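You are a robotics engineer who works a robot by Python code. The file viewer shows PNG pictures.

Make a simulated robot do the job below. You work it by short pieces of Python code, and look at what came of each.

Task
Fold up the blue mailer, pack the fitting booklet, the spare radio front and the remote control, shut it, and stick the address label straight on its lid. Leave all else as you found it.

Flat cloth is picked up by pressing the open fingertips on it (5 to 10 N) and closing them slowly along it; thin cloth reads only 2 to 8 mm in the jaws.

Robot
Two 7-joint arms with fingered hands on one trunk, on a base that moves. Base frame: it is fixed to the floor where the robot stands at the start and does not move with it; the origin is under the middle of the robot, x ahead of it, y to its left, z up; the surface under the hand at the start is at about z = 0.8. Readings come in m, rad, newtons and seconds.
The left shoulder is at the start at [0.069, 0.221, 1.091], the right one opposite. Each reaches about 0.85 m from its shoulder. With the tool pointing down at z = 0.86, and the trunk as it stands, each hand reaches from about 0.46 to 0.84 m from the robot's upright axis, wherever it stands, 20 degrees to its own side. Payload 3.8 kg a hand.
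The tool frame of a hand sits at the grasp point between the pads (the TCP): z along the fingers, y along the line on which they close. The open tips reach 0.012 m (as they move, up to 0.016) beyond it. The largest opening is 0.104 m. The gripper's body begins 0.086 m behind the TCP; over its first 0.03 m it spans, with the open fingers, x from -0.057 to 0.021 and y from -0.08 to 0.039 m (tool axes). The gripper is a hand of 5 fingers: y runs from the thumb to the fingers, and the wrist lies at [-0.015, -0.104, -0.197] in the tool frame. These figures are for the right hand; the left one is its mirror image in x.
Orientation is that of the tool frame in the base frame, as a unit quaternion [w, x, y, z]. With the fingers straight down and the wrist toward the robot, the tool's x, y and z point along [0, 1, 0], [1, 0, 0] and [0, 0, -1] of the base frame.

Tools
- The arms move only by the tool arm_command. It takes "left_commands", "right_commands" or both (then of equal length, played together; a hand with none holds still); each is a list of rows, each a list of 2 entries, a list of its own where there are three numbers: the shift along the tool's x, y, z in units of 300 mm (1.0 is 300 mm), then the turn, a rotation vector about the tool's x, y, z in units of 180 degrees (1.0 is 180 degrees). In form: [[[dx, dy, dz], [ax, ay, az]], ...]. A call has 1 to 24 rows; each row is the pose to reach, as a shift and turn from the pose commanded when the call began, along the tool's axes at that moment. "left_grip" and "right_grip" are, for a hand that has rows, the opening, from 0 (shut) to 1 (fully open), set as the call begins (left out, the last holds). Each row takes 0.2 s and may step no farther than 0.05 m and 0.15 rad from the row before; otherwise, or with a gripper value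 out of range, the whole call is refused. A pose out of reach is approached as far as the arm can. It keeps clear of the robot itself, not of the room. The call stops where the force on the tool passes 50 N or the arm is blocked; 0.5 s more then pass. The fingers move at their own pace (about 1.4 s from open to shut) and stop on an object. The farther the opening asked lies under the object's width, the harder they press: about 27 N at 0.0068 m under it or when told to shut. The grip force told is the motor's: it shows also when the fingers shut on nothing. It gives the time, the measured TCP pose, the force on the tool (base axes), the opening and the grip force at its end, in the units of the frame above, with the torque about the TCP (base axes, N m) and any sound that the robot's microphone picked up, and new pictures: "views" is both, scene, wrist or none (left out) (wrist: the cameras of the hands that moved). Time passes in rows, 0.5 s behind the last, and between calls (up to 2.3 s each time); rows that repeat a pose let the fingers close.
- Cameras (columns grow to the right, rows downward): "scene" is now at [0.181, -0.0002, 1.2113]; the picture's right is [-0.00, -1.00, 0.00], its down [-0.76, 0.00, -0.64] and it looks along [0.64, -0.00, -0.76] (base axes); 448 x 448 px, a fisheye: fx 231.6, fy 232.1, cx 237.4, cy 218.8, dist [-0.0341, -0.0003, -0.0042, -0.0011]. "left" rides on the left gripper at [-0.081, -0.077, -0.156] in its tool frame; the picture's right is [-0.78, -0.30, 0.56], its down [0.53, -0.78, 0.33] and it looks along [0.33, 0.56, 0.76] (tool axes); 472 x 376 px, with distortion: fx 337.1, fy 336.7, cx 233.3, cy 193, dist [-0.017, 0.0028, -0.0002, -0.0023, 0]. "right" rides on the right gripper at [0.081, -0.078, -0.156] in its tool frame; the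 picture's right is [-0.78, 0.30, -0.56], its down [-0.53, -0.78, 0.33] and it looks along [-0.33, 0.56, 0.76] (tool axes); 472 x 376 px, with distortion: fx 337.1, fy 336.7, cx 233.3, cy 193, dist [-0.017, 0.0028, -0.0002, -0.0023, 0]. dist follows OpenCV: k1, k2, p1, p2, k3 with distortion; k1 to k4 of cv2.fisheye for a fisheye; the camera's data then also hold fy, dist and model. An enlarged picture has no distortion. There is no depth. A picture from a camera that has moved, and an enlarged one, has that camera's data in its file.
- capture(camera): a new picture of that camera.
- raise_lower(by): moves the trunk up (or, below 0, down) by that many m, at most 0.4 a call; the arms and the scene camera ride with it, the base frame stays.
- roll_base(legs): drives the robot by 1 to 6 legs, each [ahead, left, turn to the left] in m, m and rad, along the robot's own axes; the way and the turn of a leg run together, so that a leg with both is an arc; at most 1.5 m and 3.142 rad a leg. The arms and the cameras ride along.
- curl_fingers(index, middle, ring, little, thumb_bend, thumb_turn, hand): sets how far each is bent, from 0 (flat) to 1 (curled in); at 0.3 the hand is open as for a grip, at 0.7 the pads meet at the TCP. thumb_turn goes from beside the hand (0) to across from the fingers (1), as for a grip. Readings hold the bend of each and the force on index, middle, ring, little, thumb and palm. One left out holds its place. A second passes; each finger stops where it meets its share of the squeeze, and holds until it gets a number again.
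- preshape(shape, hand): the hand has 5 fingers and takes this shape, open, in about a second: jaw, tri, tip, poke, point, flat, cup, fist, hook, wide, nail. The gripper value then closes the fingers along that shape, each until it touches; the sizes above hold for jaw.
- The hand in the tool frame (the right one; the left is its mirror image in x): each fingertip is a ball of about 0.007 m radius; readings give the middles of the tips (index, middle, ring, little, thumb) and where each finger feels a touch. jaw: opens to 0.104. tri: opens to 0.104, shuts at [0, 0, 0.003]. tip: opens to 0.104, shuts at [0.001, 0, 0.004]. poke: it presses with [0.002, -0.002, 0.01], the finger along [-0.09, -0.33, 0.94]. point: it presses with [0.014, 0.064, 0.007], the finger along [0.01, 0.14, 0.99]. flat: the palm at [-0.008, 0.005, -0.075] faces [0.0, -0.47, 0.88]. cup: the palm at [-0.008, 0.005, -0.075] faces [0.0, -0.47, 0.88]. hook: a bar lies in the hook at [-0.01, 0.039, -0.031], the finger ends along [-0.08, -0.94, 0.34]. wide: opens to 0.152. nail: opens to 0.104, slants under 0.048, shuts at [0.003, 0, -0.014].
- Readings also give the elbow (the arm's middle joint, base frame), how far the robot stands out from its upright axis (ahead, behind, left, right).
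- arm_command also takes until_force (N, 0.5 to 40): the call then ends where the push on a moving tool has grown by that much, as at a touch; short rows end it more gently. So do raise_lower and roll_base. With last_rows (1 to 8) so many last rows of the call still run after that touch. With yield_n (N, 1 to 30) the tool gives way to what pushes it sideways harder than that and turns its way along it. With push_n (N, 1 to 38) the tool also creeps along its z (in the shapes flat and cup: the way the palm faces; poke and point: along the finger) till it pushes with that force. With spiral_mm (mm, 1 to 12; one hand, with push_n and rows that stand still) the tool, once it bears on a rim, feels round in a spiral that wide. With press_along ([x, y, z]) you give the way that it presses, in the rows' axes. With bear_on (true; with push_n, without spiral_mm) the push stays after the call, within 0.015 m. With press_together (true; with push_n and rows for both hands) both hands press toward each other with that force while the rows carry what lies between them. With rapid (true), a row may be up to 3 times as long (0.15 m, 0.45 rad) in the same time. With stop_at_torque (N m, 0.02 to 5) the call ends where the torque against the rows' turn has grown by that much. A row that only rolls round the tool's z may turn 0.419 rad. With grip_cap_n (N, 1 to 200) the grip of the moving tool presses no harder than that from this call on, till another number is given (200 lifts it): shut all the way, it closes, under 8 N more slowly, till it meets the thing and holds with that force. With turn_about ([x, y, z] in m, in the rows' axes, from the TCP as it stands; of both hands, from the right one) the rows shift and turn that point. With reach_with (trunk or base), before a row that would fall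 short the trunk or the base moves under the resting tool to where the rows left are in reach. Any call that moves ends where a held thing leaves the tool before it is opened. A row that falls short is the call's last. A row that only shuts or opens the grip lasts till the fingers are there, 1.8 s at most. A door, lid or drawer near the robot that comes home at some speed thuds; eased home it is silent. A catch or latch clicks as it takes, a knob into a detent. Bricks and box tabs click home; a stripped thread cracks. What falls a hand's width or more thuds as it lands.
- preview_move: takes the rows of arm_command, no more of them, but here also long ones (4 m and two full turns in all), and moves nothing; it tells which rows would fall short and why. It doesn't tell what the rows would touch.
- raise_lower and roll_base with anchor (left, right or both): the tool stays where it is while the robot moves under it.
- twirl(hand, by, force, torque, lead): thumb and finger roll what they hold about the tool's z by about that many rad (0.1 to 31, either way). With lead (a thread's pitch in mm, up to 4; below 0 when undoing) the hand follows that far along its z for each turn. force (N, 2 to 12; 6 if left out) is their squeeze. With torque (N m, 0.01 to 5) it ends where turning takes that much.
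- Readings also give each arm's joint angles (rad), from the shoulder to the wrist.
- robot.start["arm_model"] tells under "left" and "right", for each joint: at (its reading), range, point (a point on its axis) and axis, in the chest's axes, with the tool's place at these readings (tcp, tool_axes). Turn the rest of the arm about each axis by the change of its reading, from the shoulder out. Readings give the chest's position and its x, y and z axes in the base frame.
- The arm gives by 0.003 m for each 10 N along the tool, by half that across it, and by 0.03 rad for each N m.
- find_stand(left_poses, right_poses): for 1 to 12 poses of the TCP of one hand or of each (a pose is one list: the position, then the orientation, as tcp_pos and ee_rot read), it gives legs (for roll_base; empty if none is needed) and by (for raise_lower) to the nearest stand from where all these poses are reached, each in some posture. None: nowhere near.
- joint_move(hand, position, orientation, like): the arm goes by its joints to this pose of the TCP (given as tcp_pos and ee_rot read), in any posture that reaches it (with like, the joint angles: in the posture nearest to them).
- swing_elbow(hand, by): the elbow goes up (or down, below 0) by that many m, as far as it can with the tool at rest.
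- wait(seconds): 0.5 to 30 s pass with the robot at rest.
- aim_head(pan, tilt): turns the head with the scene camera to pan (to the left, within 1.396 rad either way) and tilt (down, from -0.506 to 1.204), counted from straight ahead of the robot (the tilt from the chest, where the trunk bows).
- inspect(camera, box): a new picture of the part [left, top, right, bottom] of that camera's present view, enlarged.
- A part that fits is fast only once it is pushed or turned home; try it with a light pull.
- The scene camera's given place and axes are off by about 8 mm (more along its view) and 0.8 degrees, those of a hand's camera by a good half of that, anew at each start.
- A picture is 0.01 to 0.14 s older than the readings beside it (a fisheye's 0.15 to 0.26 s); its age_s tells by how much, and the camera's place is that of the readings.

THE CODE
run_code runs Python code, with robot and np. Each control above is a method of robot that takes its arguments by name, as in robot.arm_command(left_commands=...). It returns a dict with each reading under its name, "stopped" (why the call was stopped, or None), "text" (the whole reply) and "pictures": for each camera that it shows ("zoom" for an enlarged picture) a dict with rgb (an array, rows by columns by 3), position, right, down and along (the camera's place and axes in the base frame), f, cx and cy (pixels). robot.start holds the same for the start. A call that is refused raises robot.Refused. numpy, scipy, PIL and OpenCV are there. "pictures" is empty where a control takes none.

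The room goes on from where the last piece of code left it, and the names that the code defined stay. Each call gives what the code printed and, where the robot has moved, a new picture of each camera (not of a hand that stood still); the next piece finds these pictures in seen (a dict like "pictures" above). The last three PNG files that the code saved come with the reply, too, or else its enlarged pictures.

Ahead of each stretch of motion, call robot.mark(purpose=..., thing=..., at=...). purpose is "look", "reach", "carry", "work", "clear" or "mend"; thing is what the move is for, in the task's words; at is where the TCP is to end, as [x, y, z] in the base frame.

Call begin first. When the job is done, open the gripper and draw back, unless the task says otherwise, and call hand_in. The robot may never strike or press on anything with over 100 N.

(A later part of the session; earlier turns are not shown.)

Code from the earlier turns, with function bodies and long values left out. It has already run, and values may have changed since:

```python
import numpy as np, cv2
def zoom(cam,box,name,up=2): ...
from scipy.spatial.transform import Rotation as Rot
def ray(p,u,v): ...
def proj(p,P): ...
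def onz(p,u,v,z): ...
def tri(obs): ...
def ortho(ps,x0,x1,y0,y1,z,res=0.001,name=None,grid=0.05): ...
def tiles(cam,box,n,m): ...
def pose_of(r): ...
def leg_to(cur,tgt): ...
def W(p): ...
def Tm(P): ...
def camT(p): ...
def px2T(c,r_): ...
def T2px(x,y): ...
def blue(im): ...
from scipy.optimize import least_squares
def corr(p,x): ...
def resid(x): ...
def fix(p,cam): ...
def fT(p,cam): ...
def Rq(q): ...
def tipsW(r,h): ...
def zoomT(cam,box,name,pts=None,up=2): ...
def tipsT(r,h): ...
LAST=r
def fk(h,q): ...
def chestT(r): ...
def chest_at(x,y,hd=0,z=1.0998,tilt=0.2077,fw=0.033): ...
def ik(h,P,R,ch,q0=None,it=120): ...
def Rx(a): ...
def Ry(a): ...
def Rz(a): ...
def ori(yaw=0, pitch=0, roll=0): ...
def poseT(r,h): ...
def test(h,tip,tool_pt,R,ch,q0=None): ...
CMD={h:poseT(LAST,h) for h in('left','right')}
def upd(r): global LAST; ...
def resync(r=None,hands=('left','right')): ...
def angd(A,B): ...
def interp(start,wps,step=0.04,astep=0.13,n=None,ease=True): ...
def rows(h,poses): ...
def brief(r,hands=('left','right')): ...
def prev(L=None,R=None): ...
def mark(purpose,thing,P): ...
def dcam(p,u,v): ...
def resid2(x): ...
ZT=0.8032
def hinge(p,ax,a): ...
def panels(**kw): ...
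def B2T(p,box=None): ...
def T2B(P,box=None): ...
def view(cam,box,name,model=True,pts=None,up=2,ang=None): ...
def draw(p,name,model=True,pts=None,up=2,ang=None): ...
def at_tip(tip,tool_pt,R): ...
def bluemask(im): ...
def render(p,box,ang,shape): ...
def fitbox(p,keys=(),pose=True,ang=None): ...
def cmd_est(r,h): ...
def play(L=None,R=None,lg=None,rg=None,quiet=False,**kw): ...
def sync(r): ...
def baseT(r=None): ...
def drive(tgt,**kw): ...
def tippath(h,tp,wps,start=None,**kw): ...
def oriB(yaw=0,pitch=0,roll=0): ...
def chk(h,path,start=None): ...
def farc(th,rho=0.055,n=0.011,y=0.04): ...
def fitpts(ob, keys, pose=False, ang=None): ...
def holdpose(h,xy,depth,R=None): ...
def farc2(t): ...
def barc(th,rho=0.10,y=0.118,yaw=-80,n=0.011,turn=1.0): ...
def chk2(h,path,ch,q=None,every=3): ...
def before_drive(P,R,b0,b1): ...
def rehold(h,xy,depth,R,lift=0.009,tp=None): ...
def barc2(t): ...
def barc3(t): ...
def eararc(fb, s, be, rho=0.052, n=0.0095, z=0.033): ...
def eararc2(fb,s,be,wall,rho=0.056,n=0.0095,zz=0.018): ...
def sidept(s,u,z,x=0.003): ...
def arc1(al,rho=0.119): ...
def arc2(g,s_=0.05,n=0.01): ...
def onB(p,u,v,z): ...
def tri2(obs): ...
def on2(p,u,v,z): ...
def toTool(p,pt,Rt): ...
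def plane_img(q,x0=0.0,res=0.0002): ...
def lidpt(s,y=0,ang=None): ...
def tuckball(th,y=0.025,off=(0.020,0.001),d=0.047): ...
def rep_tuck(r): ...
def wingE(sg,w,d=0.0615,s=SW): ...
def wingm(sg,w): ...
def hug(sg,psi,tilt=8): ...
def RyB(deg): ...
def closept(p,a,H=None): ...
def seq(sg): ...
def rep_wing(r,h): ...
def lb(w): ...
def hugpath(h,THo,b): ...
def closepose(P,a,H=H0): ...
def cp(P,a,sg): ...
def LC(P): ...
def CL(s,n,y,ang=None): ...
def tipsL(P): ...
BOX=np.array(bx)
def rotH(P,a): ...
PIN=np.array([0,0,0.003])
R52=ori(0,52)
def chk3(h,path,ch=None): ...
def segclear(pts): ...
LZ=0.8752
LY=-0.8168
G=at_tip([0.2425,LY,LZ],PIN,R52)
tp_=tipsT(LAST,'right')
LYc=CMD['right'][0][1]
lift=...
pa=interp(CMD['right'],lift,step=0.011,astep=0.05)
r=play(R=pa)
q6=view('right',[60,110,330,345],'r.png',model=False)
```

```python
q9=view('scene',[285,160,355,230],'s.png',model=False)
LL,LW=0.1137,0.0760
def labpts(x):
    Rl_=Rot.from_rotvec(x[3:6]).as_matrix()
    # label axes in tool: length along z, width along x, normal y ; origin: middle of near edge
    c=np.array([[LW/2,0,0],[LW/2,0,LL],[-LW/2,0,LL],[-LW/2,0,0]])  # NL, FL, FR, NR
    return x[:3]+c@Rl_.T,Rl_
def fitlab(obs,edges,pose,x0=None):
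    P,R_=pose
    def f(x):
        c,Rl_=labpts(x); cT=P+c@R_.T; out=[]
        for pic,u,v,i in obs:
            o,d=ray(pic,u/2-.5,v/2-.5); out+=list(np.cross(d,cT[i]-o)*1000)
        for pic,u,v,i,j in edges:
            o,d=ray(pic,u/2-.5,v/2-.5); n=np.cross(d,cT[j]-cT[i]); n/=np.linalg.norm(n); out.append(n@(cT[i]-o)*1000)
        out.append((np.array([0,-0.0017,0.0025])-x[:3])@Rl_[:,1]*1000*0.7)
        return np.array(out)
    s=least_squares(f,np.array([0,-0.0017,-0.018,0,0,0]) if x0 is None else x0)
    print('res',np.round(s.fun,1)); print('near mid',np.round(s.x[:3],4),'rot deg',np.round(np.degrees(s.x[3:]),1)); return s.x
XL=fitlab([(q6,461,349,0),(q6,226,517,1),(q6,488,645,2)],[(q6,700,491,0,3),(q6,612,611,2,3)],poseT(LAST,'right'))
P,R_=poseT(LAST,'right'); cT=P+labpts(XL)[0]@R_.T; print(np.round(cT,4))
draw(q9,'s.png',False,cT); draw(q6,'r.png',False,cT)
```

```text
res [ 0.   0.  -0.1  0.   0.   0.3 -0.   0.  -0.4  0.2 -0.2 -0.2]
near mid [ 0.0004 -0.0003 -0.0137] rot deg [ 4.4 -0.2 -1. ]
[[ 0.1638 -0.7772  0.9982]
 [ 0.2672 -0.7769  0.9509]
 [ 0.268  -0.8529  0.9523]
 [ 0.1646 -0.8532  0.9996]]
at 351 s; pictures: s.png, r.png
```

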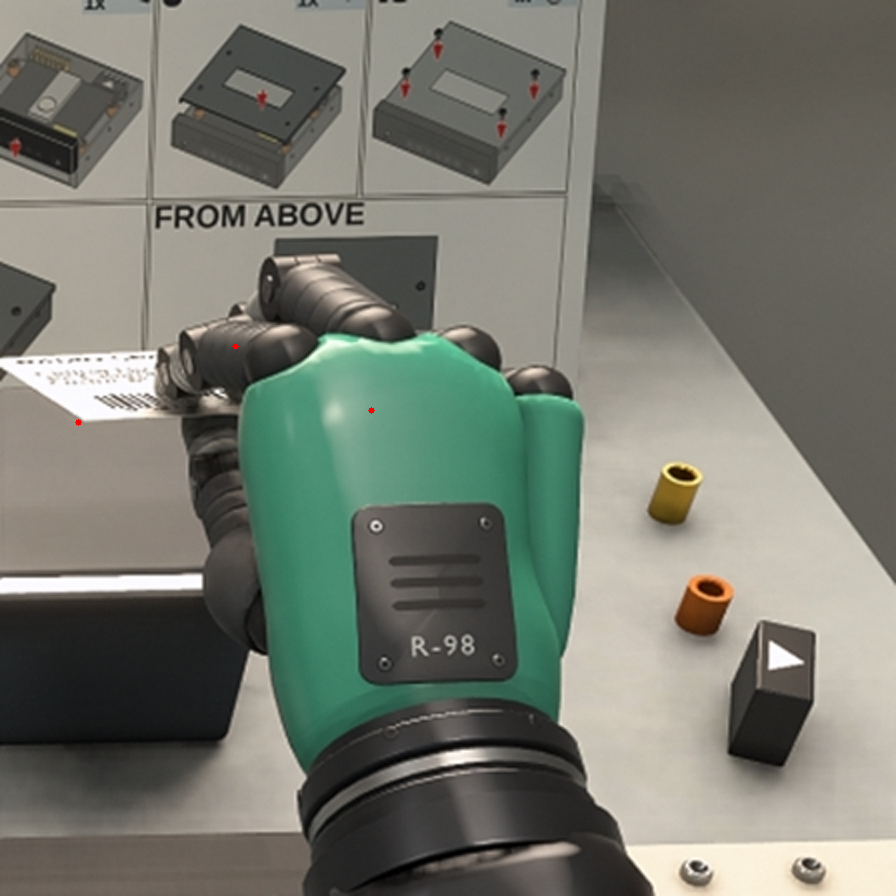

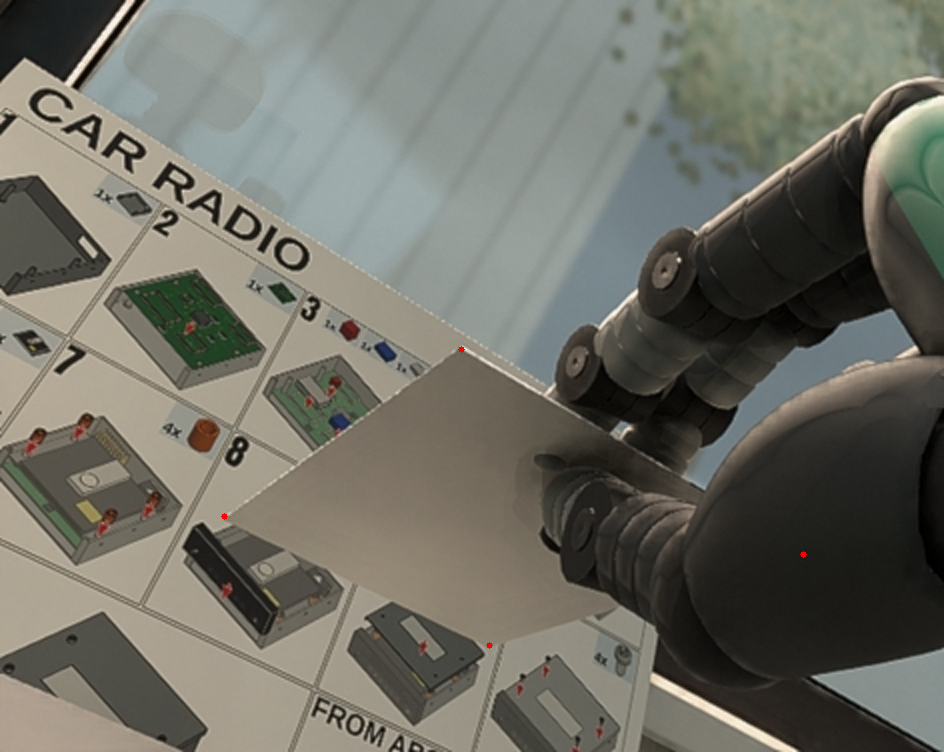

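```python
def lidz(x): return 0.066+(x+0.074)/0.1444*0.0065
XF=0.055
def labpose(theta,dz=0.0,XL_=None,dx=0,dy=0,dyaw=0):
    # tool pose (T) so that the label's far edge lies at box x=XF, square, dz above lid
    XL_=XL if XL_ is None else XL_
    c,Rl_=labpts(XL_)
    al=90-theta+np.degrees(XL_[3])
    Rlab=oriB(dyaw,90-al)   # label axes in T
    R_=Rlab@Rl_.T
    far=(c[1]+c[2])/2
    return (B2T(np.array([XF+dx,dy,lidz(XF)+0.0005+dz]))-R_@far,R_)
RLh=oriB(-90,0)
LIX=np.array([-0.0027,-0.001,0.0037])  # midway thumb/index
def lpose(x,z,y=0,R_=None): return at_tip(B2T(np.array([x,y,z])),LIX,RLh if R_ is None else R_)
Rpl=labpose(69); Rhov=labpose(69,0.03); Lh=lpose(XF-0.005,lidz(XF)+0.011)
Rout=at_tip(B2T(np.array([-0.095,0,0.087])),[0,-0.0145,0.003],oriB(0,53))
print(np.round(Rpl[0],4),np.round(Lh[0],4))
b=baseT()
def rel(pose,stand):
    # pose as it would be for the robot at its present place
    Rm_=Rz(np.degrees(b[2]-stand[2])); P=Rm_@(pose[0]-[stand[0],stand[1],0])+[b[0],b[1],0]
    return (P,Rm_@pose[1])
for stand in[(-0.55,0.12,0),(-0.55,0.18,-0.25),(-0.56,0.22,-0.35)]:
    print('stand',stand)
    pr_=interp(CMD['right'],[rel(p,stand) for p in(Rhov,Rpl,Rout)],step=0.03)
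    pl_=interp(CMD['left'],[rel(p,stand) for p in(lpose(XF,0.13,0.05),Lh,lpose(-0.05,0.075))],step=0.04)
    chk('right',pr_); chk('left',pl_[:-3]); prev(R=pr_); prev(L=pl_)
```

```text
[-0.0738  0.0408  0.9195] [0.0136 0.0452 0.8897]
stand (-0.55, 0.12, 0)
right 12 rows; max step 0.028 ang 0.121 ikerr 0.0003 q [-0.4   0.27 -0.5   2.14 -1.51 -0.51  1.49] elbow [-0.55 -0.91  0.96] wrist [-0.27 -0.73  0.94]
left 12 rows; max step 0.037 ang 0.041 ikerr 0.0002 q [ 1.08  0.04 -0.9   0.92  1.25 -1.24 -0.94] elbow [-0.19 -0.42  1.08] wrist [ 0.09 -0.6   1.09]
every row is in reach
right fingertips at the last pose, as now bent (base frame): [[0.361, -0.116, 0.905], [0.357, -0.133, 0.906], [0.294, -0.135, 0.94], [0.287, -0.146, 0.943], [0.35, -0.122, 0.896]]
every row is in reach
left fingertips at the last pose, as now bent (base frame): [[0.385, -0.149, 0.879], [0.401, -0.153, 0.88], [0.417, -0.157, 0.883], [0.431, -0.162, 0.895], [0.398, -0.115, 0.879]]
stand (-0.55, 0.18, -0.25)
right 13 rows; max step 0.028 ang 0.119 ikerr 0.0003 q [-0.23  0.34 -0.54  2.07 -1.26 -0.33  1.37] elbow [-0.51 -0.93  0.95] wrist [-0.24 -0.74  0.94]
left 10 rows; max step 0.039 ang 0.017 ikerr 0.0002 q [ 0.99  0.25 -0.83  1.14  1.19 -1.21 -0.73] elbow [-0.2  -0.35  1.06] wrist [ 0.08 -0.52  1.09]
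every row is in reach
right fingertips at the last pose, as now bent (base frame): [[0.393, -0.073, 0.905], [0.394, -0.091, 0.906], [0.333, -0.109, 0.94], [0.329, -0.121, 0.943], [0.385, -0.082, 0.896]]
every row is in reach
left fingertips at the last pose, as now bent (base frame): [[0.424, -0.099, 0.878], [0.441, -0.099, 0.879], [0.458, -0.1, 0.883], [0.473, -0.101, 0.895], [0.429, -0.063, 0.879]]
stand (-0.56, 0.22, -0.35)
right 13 rows; max step 0.028 ang 0.119 ikerr 0.0002 q [-0.07  0.45 -0.61  2.   -1.13 -0.3   1.4 ] elbow [-0.46 -0.95  0.95] wrist [-0.21 -0.75  0.94]
left 10 rows; max step 0.038 ang 0.004 ikerr 0.0002 q [ 0.99  0.27 -0.81  1.11  1.16 -1.18 -0.69] elbow [-0.2  -0.35  1.07] wrist [ 0.09 -0.5   1.09]
every row is in reach
right fingertips at the last pose, as now bent (base frame): [[0.419, -0.069, 0.905], [0.421, -0.087, 0.906], [0.363, -0.111, 0.94], [0.359, -0.123, 0.943], [0.411, -0.079, 0.896]]
every row is in reach
left fingertips at the last pose, as now bent (base frame): [[0.452, -0.092, 0.879], [0.469, -0.09, 0.88], [0.485, -0.089, 0.883], [0.5, -0.089, 0.895], [0.453, -0.056, 0.879]]
at 351 s; pictures: scene
```

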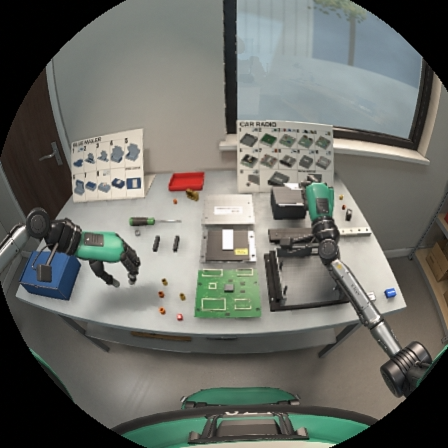

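```python
mark('carry','address label',Rpl[0])
r=drive([-0.55,0.18,-0.25]); brief(r)
```

```text
base [-0.554   0.1809 -0.2312] None
t 357.0 stopped: None
  left [-0.1439  0.3377  0.9716] F [ 1.5  0.5 -0.4] gap 0.021 ff [0.0, 0.0, 0.0, 0.0, 0.1, 0.0] q [-0.23  1.36  0.21  2.22  1.72 -1.07 -0.63]
  right [ 0.0403 -0.1546  0.9958] F [0. 0. 0.] gap 0.0026 ff [1.6, 1.5, 0.0, 0.1, 3.1, 0.0] q [ 0.31  0.37 -0.4   1.58 -1.68 -0.4   2.04]
   ['right_touch: [[0.0075, -0.0021, 0.003], [-0.0102, -0.0015, 0.0017], -, -, [0.0001, -0.0022, 0.0016]]']
at 357 s; pictures: scene, right, left
```

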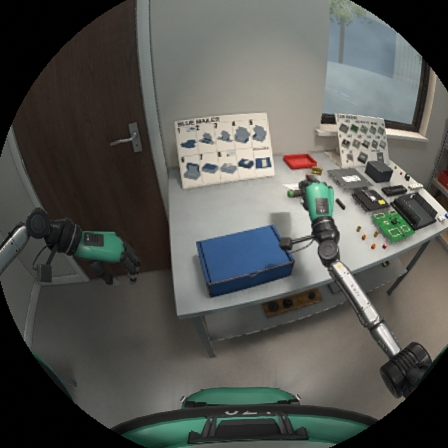

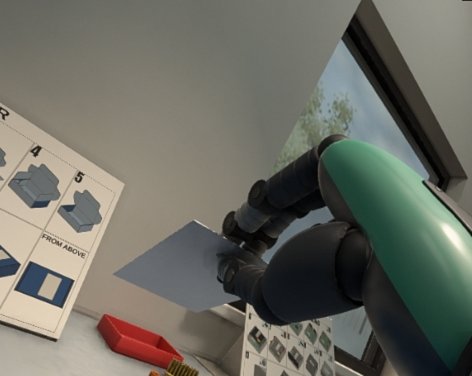

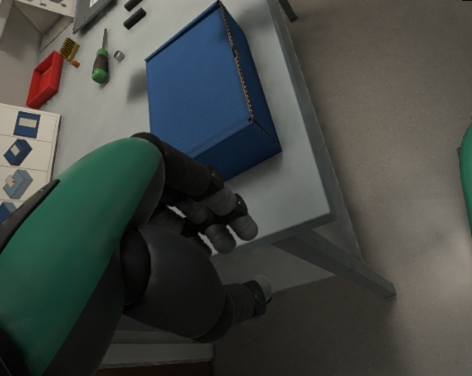

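```python
q6=view('right',[60,110,330,345],'r.png',model=False)
px=view('scene',[185,200,305,310],'x.png',model=True)
ql=view('left',[120,0,320,200],'l.png',model=True)
```

```text
at 357 s; pictures: r.png, x.png, l.png
```

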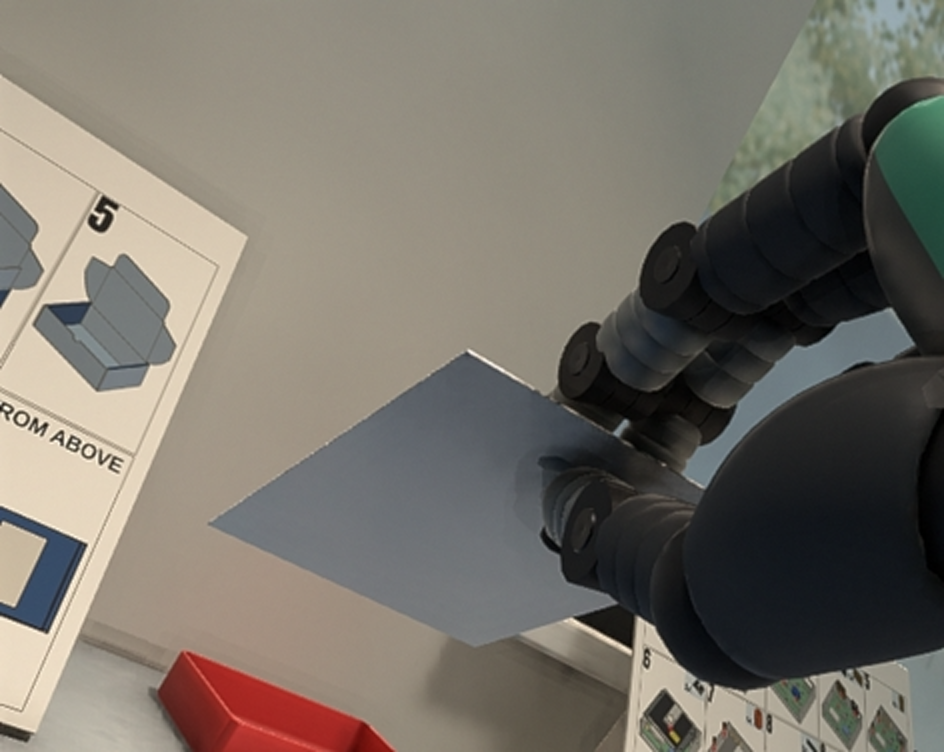

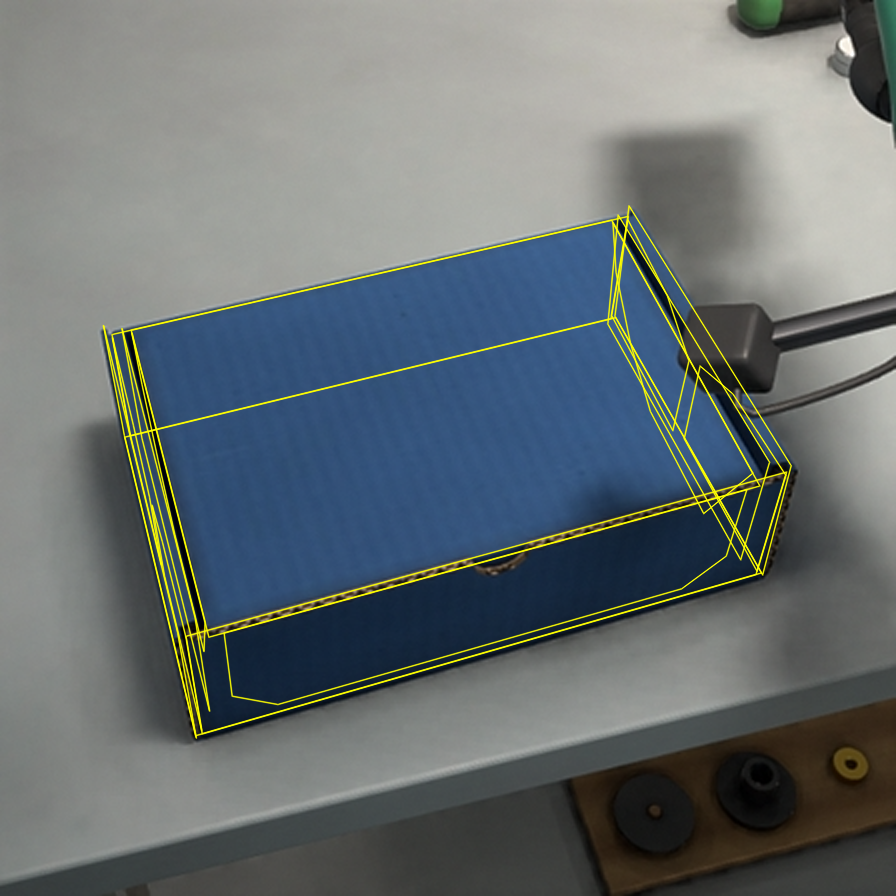

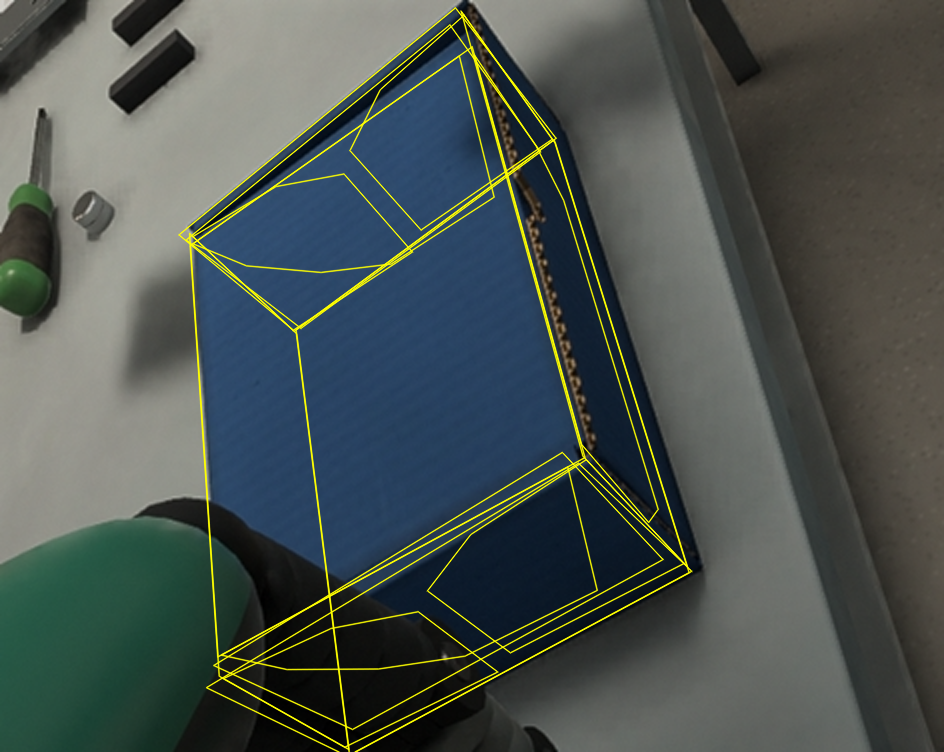

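```python
XL=fitlab([(q6,467,352,0),(q6,211,523,1),(q6,476,646,2)],[(q6,700,489,0,3),(q6,612,607,2,3)],poseT(LAST,'right'),XL)
Rhov=labpose(69,0.016)
pr_=interp(CMD['right'],[(Rhov[0]+[0.012,-0.06,0.055],Rhov[1]),(Rhov[0]+[0,-0.008,0.025],Rhov[1]),Rhov],step=0.03)
Lhov=lpose(XF-0.008,0.135,0.075)
pl_=interp(CMD['left'],[(Lhov[0]+[-0.03,0.06,0.025],oriB(-85,0)),Lhov],n=len(pr_))
chk3('right',pr_[::2]+[Rhov]); chk('left',pl_); chk('right',pr_); prev(L=pl_,R=pr_)
```

```text
res [-0.  -0.1 -0.1 -0.  -0.  -0.1  0.1  0.1 -0.1  0.1 -0.4  0.2]
near mid [-0.0031 -0.0007 -0.0086] rot deg [ 5.9  1.5 -2.3]
0 e 0.0002 [ 0.28  0.37 -0.39  1.63 -1.66 -0.4   2.01] elb [-0.514 -0.155  0.957] fore [-0.406 -0.15   0.942] wr [-0.187 -0.115  0.966] cam [-0.121 -0.031  0.978]
1 e 0.0002 [ 0.15  0.38 -0.41  1.79 -1.63 -0.38  1.95] elb [-0.547 -0.149  0.949] fore [-0.44  -0.135  0.936] wr [-0.224 -0.086  0.967] cam [-0.165  0.004  0.979]
2 e 0.0001 [ 0.05  0.39 -0.45  1.93 -1.63 -0.37  1.91] elb [-0.577 -0.144  0.946] fore [-0.471 -0.122  0.935] wr [-0.261 -0.056  0.968] cam [-0.208  0.038  0.981]
3 e 0.0001 [-0.03  0.39 -0.53  2.   -1.69 -0.4   1.92] elb [-0.597 -0.138  0.945] fore [-0.494 -0.104  0.931] wr [-0.29  -0.02   0.961] cam [-0.243  0.076  0.974]
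4 e 0.0001 [-0.01  0.35 -0.66  1.9  -1.85 -0.52  2.02] elb [-0.593 -0.124  0.94 ] fore [-0.496 -0.081  0.916] wr [-0.299  0.022  0.925] cam [-0.252  0.119  0.939]
5 e 0.0001 [ 0.    0.35 -0.69  1.86 -1.88 -0.56  2.06] elb [-0.59  -0.125  0.94 ] fore [-0.494 -0.081  0.912] wr [-0.299  0.026  0.914] cam [-0.252  0.123  0.927]
left 10 rows; max step 0.031 ang 0.037 ikerr 0.0003 q [ 0.98  0.45 -0.76  1.36  1.29 -1.34 -0.71] elbow [-0.23  0.44  1.07] wrist [0.02 0.22 1.14]
right 10 rows; max step 0.030 ang 0.040 ikerr 0.0003 q [ 0.    0.36 -0.69  1.86 -1.88 -0.56  2.06] elbow [-0.59 -0.13  0.94] wrist [-0.3   0.03  0.91]
every row is in reach
left fingertips at the last pose, as now bent (base frame): [[0.622, 0.645, 0.937], [0.639, 0.641, 0.938], [0.654, 0.637, 0.941], [0.668, 0.632, 0.953], [0.635, 0.679, 0.938]]
right fingertips at the last pose, as now bent (base frame): [[0.537, 0.616, 0.942], [0.533, 0.6, 0.943], [0.463, 0.601, 0.959], [0.456, 0.59, 0.959], [0.53, 0.61, 0.931]]
at 357 s; pictures: scene
```

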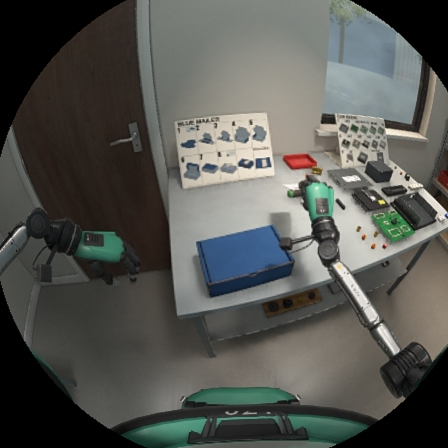

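```python
P,R_=poseT(LAST,'right'); cT=P+labpts(XL)[0]@R_.T
q9=view('scene',[275,165,325,215],'s.png',model=False,pts=cT)
```

```text
at 357 s; pictures: s.png
```

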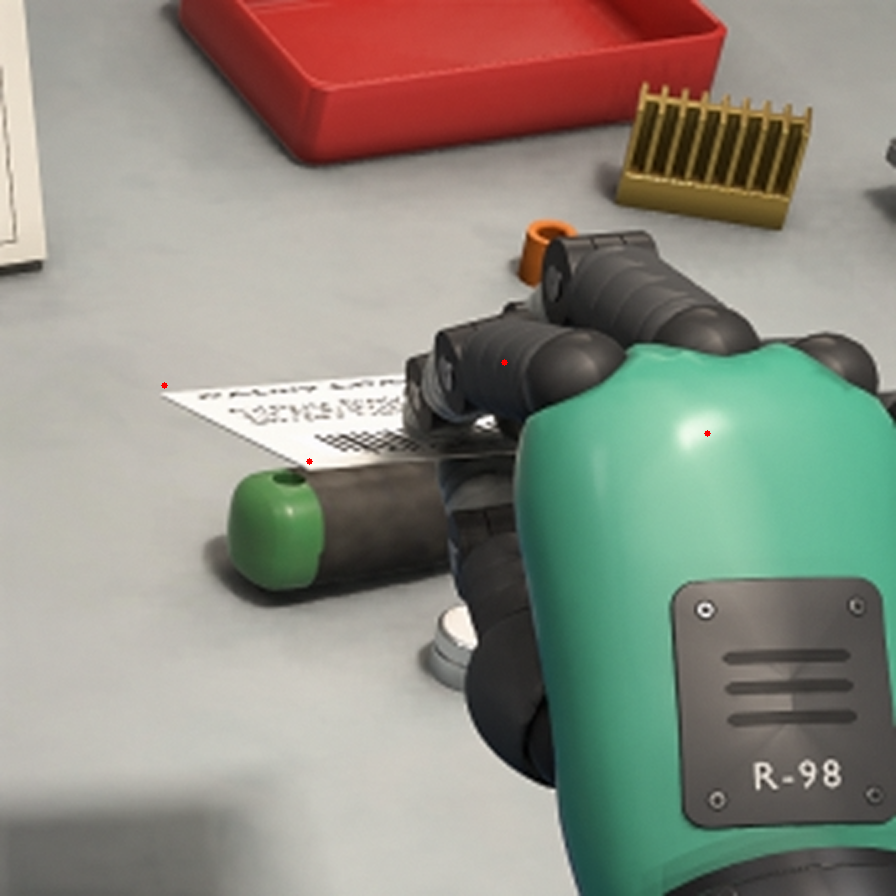

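```python
XL=fitlab([(q6,467,352,0),(q6,211,523,1),(q6,476,646,2),(q9,307,468,0),(q9,161,395,1)],[(q6,700,489,0,3),(q6,612,607,2,3),(q9,512,455,0,3),(q9,400,377,1,2)],poseT(LAST,'right'),XL)
Rhov=labpose(69,0.016)
pr_=interp(CMD['right'],[(Rhov[0]+[0.012,-0.06,0.055],Rhov[1]),(Rhov[0]+[0,-0.008,0.025],Rhov[1]),Rhov],step=0.026)
pl_=interp(CMD['left'],[(Lhov[0]+[-0.03,0.06,0.025],oriB(-85,0)),Lhov],n=len(pr_))
mark('carry','address label',labpose(69)[0])
r=play(L=pl_,R=pr_)
P,R_=poseT(LAST,'right'); cT=P+labpts(XL)[0]@R_.T; print(np.round([T2B(c) for c in cT],4))
px=view('scene',[185,200,305,310],'x.png',model=True,pts=cT)
ql=view('left',[150,40,400,240],'l.png',model=True,pts=cT)
q6=view('right',[60,150,330,376],'r.png',model=True,pts=cT)
```

```text
res [-0.1 -0.2  0.   0.2  0.4  0.4  0.2  0.3 -0.2  0.   0.2 -0.1 -0.3 -0.4 -0.2 -0.3 -0.2 -0.2 -0.3  0.8]
near mid [-0.0023 -0.0014 -0.0107] rot deg [ 6.   1.6 -2.6]
  off target left [-0.0007  0.0025  0.0016] 0.008
t 359.9 stopped: None
  left [0.0055 0.1223 0.9437] F [-1.1 -0.2  0.5] gap 0.021 ff [0.1, 0.0, 0.0, 0.0, 0.0, 0.0] q [ 0.97  0.45 -0.75  1.37  1.27 -1.35 -0.7 ]
  right [-0.0746  0.041   0.9389] F [ 0.2 -0.5 -0.4] gap 0.0026 ff [1.7, 1.5, 0.0, 0.1, 3.1, 0.0] q [ 0.02  0.36 -0.7   1.84 -1.87 -0.58  2.06]
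   ["left joints allow a turn about the tool's z of: [1.047, -2.269]", "right joints allow a turn about the tool's z of: [0.873, -5.411]", 'right_touch: [[0.0082, -0.0018, 0.0031], [-0.0086, -0.0003, 0.0022], -, -, [0.0001, -0.0018, 0.0014]]']
[[-0.0461  0.036   0.138 ]
 [ 0.0552  0.0355  0.0864]
 [ 0.055  -0.0405  0.0867]
 [-0.0463 -0.04    0.1383]]
at 360 s; pictures: scene, right, left, x.png, l.png, r.png
```

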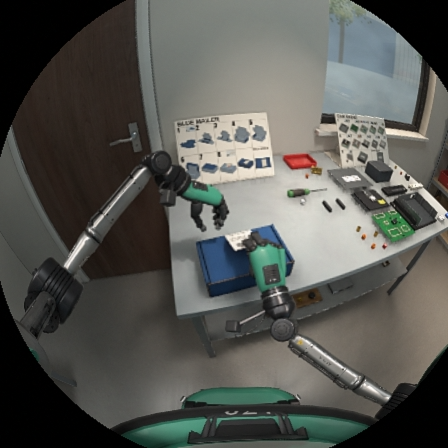

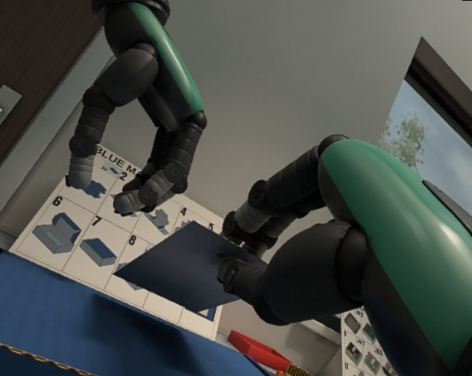

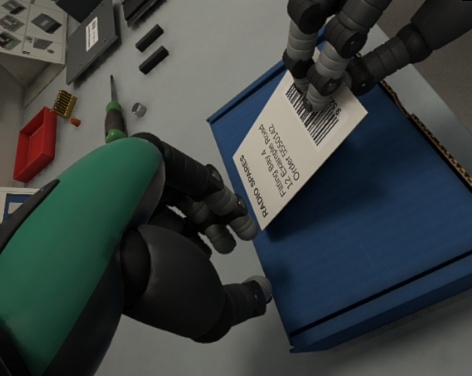

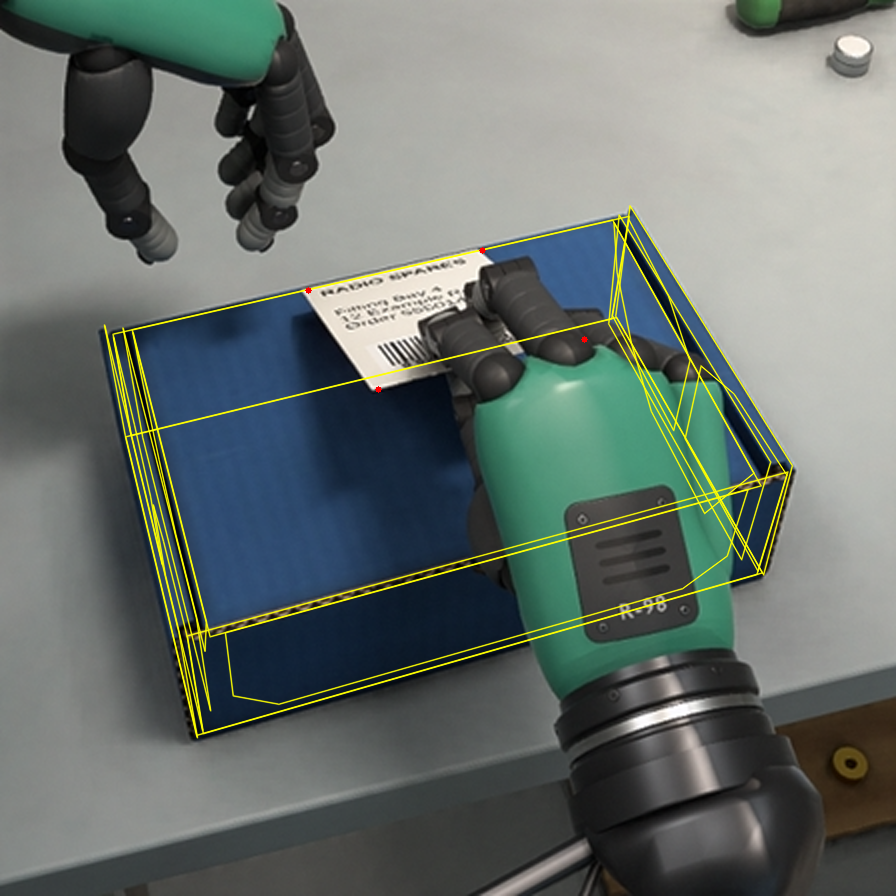

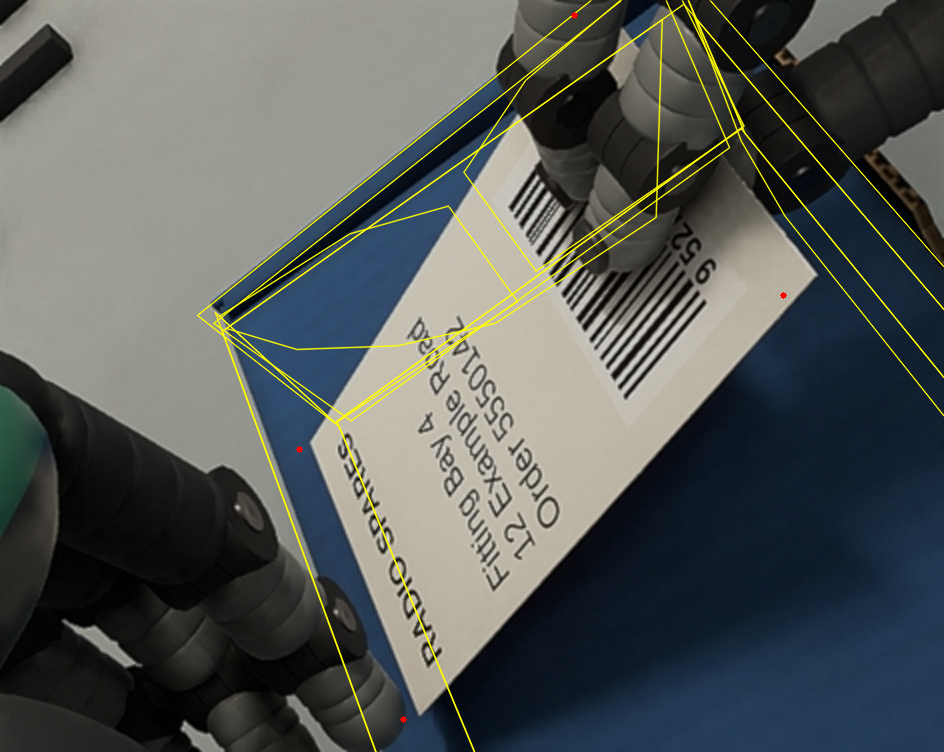

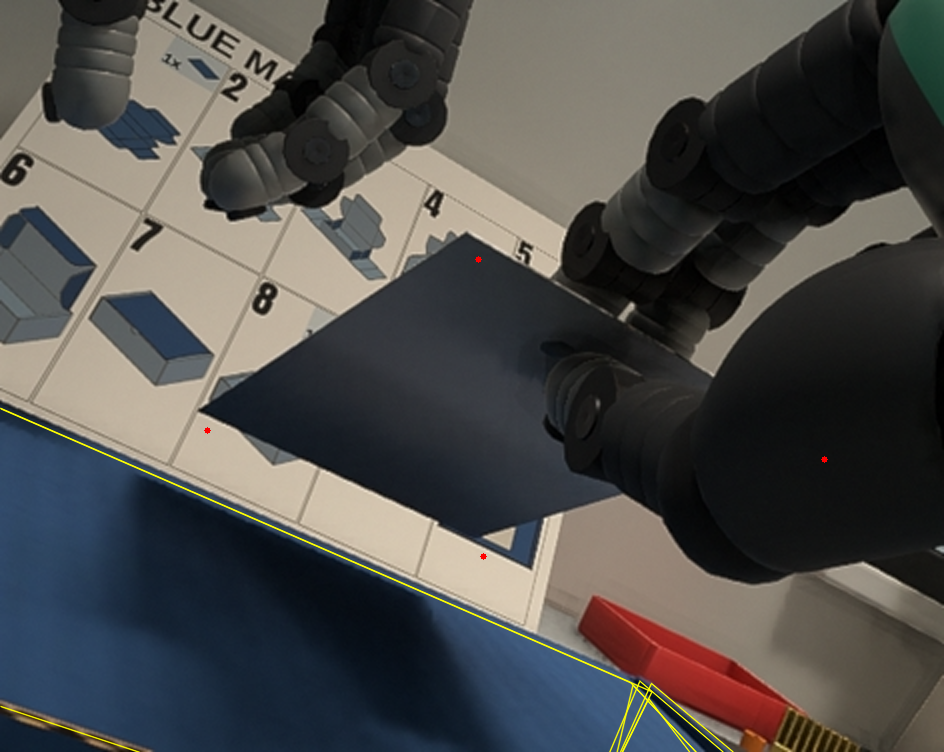

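```python
O3={'NL':[(q6,466,233),(px,374,392),(ql,817,274)],'FL':[(q6,200,410),(px,306,290),(ql,420,714)],'FR':[(q6,478,538),(px,484,251),(ql,310,442)]}
for k,o in O3.items():
    print(k,'r+s',np.round(T2B(tri2(o[:2])[0]),4),'all',np.round(T2B(tri2(o)[0]),4),tri2(o)[1])
# lid back edge direction in left view and label far edge direction
for u,v in[(229,336),(318,575)]: print('lid back edge',np.round(T2B(on2(ql,u,v,ZT+0.072)),4))
for u,v in[(420,714),(310,442)]: print('label far',np.round(T2B(on2(ql,u,v,ZT+0.0885)),4))
for u,v in[(0,403),(640,683)]: print('lid back edge R',np.round(T2B(on2(q6,u,v,ZT+0.0725)),4))
print(CMD['right'][0],q6['position']-CMD['right'][1]@np.array([0.081,-0.078,-0.156]))
```

```text
NL r+s [-0.048   0.0392  0.1403] all [-0.0499  0.0394  0.1412] [0.002, 0.0011, 0.0013]
FL r+s [0.0525 0.0384 0.09  ] all [0.0504 0.0387 0.0907] [0.0017, 0.0016, 0.0008]
FR r+s [ 0.0524 -0.0377  0.0901] all [ 0.0508 -0.0372  0.0906] [0.0023, 0.0021, 0.0006]
lid back edge [ 0.0684 -0.1028  0.072 ]
lid back edge [ 0.0682 -0.0175  0.072 ]
label far [0.0504 0.0375 0.0885]
label far [ 0.051  -0.0388  0.0885]
lid back edge R [0.0663 0.0749 0.0725]
lid back edge R [ 0.0655 -0.107   0.0725]
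[-0.0748  0.0431  0.9406] [-0.076   0.048   0.9372]
at 360 s; pictures: none, as the robot has not moved
```

```python
RLh=oriB(-80,0)
bx_=Rz(BOX[2])
Rt_=(CMD['right'][0]+bx_@np.array([0.0015,0,-0.018]),CMD['right'][1])
Lab=lpose(0.047,0.091,0.0)
pl_=interp(CMD['left'],[(Lab[0]+[0,0.018,0.022],RLh),Lab],n=9)
pr_=interp(CMD['right'],[Rt_],n=7)
r=play(L=pl_,R=pr_)
print(np.round([T2B(p) for p in tipsT(r,'left')],4)); print(np.round([T2B(p) for p in tipsT(r,'right')],4))
px=view('scene',[185,200,305,310],'x.png',model=False)
ql=view('left',[180,130,440,340],'l.png',model=False)
q6=view('right',[60,150,330,376],'r.png',model=False)
```

```text
off target left [-0.0001 -0.004  -0.0031] 0.004
t 362.1 stopped: None
  left [0.0105 0.0414 0.8951] F [-0.5 -0.2  1.1] gap 0.021 ff [0.0, 0.0, 0.0, 0.0, 0.0, 0.0] q [ 0.97  0.26 -0.84  1.2   1.08 -1.16 -0.52]
  right [-0.0727  0.0413  0.9207] F [-0.7 -0.6 -0.5] gap 0.0029 ff [1.7, 1.6, 0.0, 0.0, 3.1, 0.1] q [ 0.04  0.37 -0.74  1.78 -1.91 -0.62  2.13]
   ["left joints allow a turn about the tool's z of: [0.698, -2.443]", "right joints allow a turn about the tool's z of: [0.873, -5.236]", 'right_touch: [[0.0077, -0.0025, 0.0035], [-0.0087, -0.0012, 0.001], -, -, [0.0, -0.0028, 0.0015]]']
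[[ 0.0465 -0.0219  0.0883]
 [ 0.063  -0.0193  0.0893]
 [ 0.0788 -0.017   0.0921]
 [ 0.0946 -0.0169  0.1042]
 [ 0.0467  0.0138  0.0881]]
[[-0.0288  0.0079  0.1202]
 [-0.0294 -0.0094  0.1211]
 [-0.0976 -0.0225  0.1372]
 [-0.1038 -0.0352  0.137 ]
 [-0.0344  0.0006  0.1101]]
at 362 s; pictures: scene, right, left, x.png, l.png, r.png
```

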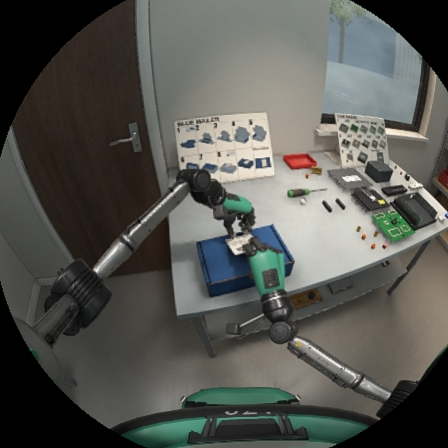

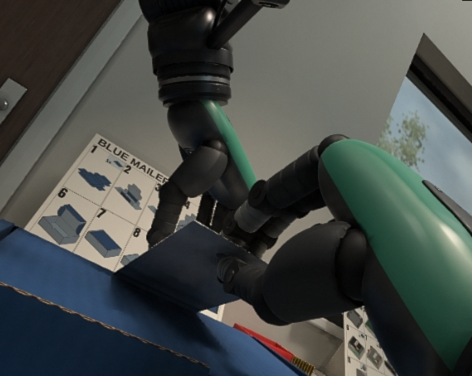

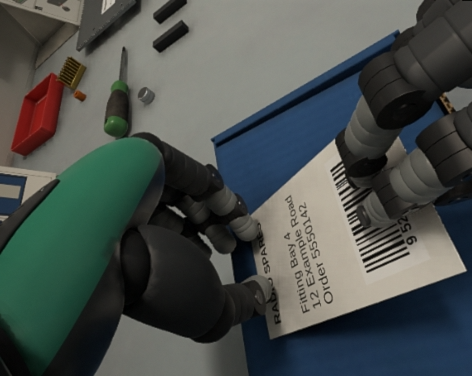

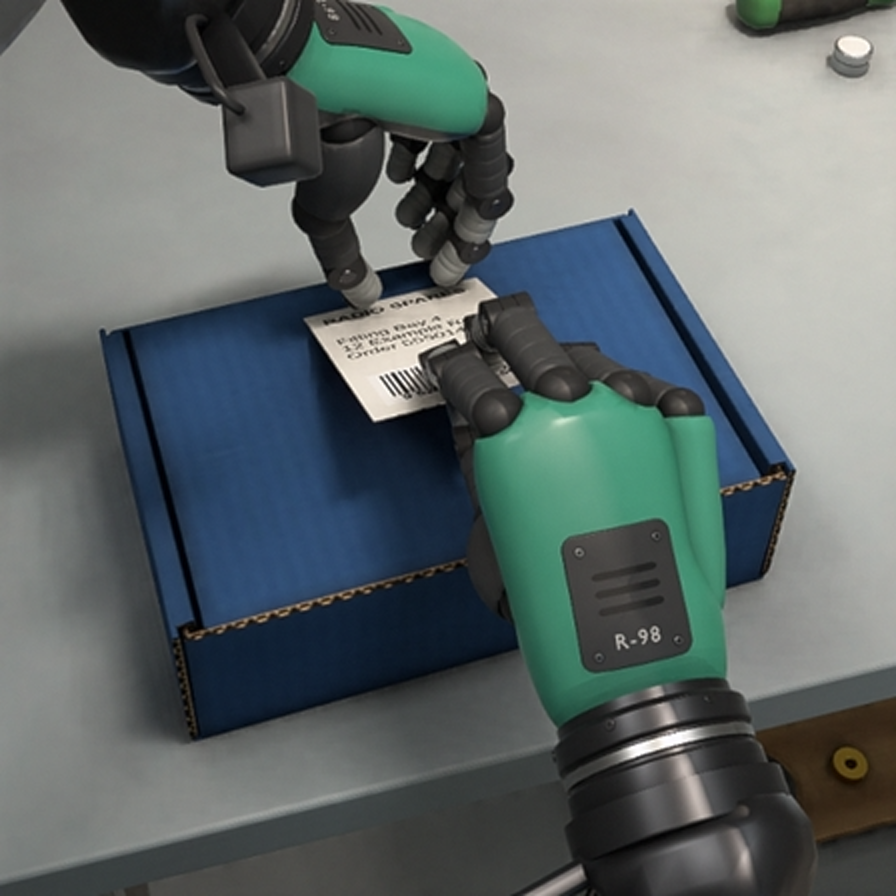

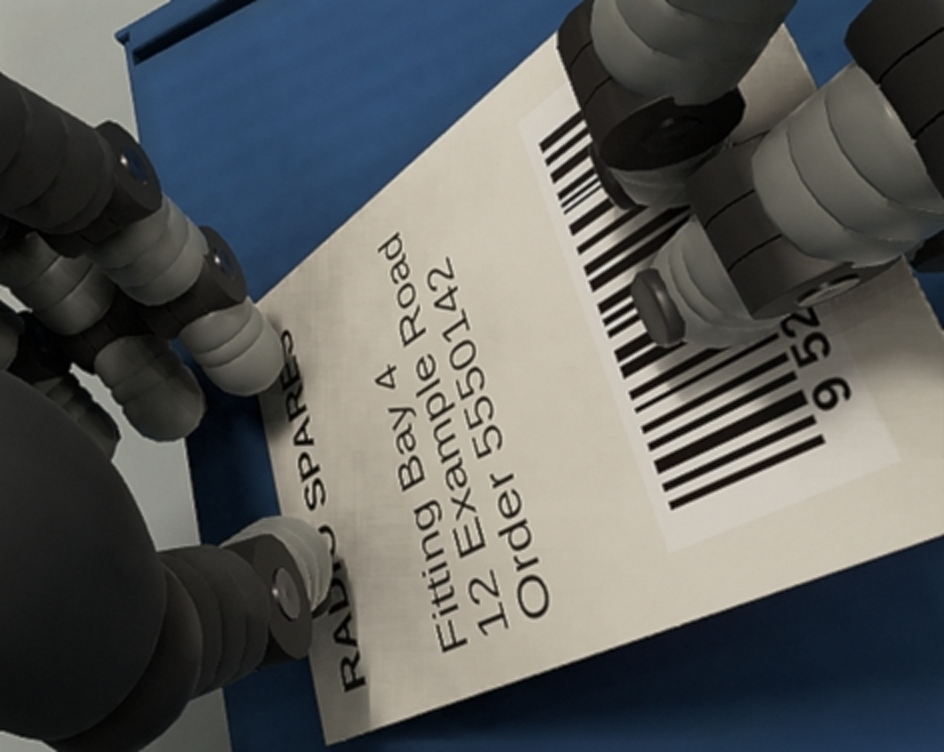

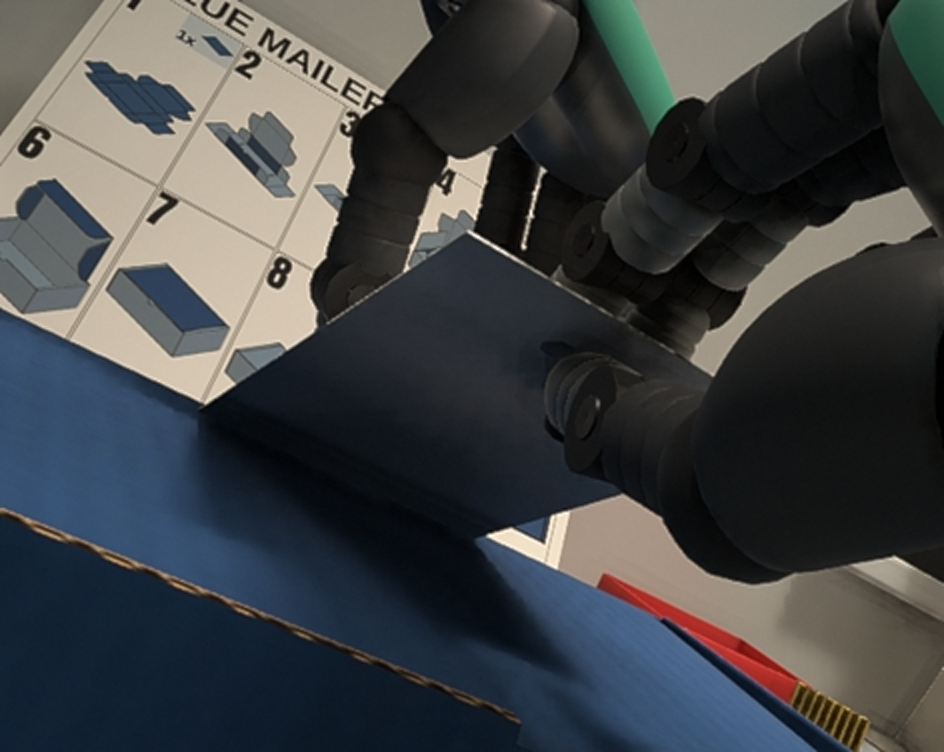

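```python
for u,v in[(328,745),(257,303),(230,720),(128,66)]: print(np.round(T2B(on2(ql,u,v,ZT+0.0725)),4))
for u,v in[(304,319),(477,278)]: print(np.round(T2B(on2(px,u,v,ZT+0.0725)),4))
print(tri2([(q6,200,408),(px,304,319)]),T2B(tri2([(q6,200,408),(px,304,319)])[0]))
TB=np.array([0,-0.0145,0.003])
def thumbpose(x,z,th,yaw=None): 
    return at_tip(B2T(np.array([x,0.0,z])),TB,oriB(1.5,th))
print(T2B(CMD['right'][0]+CMD['right'][1]@TB), Rot.from_matrix(oriB(0,69).T@CMD['right'][1]).as_rotvec()*57.3)
```

```text
[0.0512 0.0384 0.0725]
[ 0.0482 -0.0387  0.0725]
[0.0684 0.0312 0.0725]
[ 0.0683 -0.1068  0.0725]
[0.0528 0.0385 0.0725]
[ 0.0533 -0.0378  0.0725]
(array([0.0122, 0.0845, 0.875 ]), [0.0001, 0.0001]) [0.0535 0.0384 0.0718]
[-0.0366  0.0025  0.1048] [-0.0014 -1.724   2.5389]
at 362 s; pictures: none, as the robot has not moved
```

```python
Lh=lpose(0.0438,0.0875,-0.001)
mark('work','address label',Lh[0]-[0,0,0.004])
r=play(L=[Lh]*5,push_n=3,bear_on=True); print(r['text'].split('\n')[-3:])
print(np.round([T2B(p) for p in tipsT(r,'left')],4)); brief(r,('right',))
ql=view('left',[180,130,440,340],'l.png',model=False)
q6=view('right',[60,150,330,376],'r.png',model=False)
```

```text
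t 363.4 stopped: None
  left [0.0069 0.0444 0.8934] F [ 0.7 -0.2  2.6] gap 0.021 ff [0.0, 0.0, 0.1, 0.1, 3.1, 0.1] q [ 0.96  0.26 -0.83  1.22  1.08 -1.17 -0.51]
   ["left joints allow a turn about the tool's z of: [0.698, -2.443]", 'left_touch: [-, -, -, -, [-0.0029, -0.0206, 0.0122]]', 'right_touch: [[0.0079, -0.0023, 0.0025], [-0.0086, -0.0011, 0.0012], -, -, [0.0001, -0.0014, 0.003]]']
['chest position: [0.0986, 0.8701, 1.2249]', 'chest axes: [[0.874, -0.481, -0.069], [0.4821, 0.8761, 0.0], [0.0604, -0.0332, 0.9976]]', 'head pan, tilt: [-0.002, 0.681]']
[[ 0.0432 -0.0188  0.0866]
 [ 0.0597 -0.0161  0.0876]
 [ 0.0755 -0.0137  0.0903]
 [ 0.0913 -0.0134  0.1024]
 [ 0.0427  0.016   0.0874]]
t 363.4 stopped: None
  right [-0.0731  0.0413  0.9207] F [-0.5  0.3  0.3] gap 0.0012 ff [1.4, 1.2, 0.0, 0.1, 3.2, 0.1] q [ 0.04  0.37 -0.74  1.78 -1.91 -0.62  2.13]
   ["left joints allow a turn about the tool's z of: [0.698, -2.443]", 'left_touch: [-, -, -, -, [-0.0029, -0.0206, 0.0122]]', 'right_touch: [[0.0079, -0.0023, 0.0025], [-0.0086, -0.0011, 0.0012], -, -, [0.0001, -0.0014, 0.003]]']
at 363 s; pictures: scene, left, l.png, r.png
```

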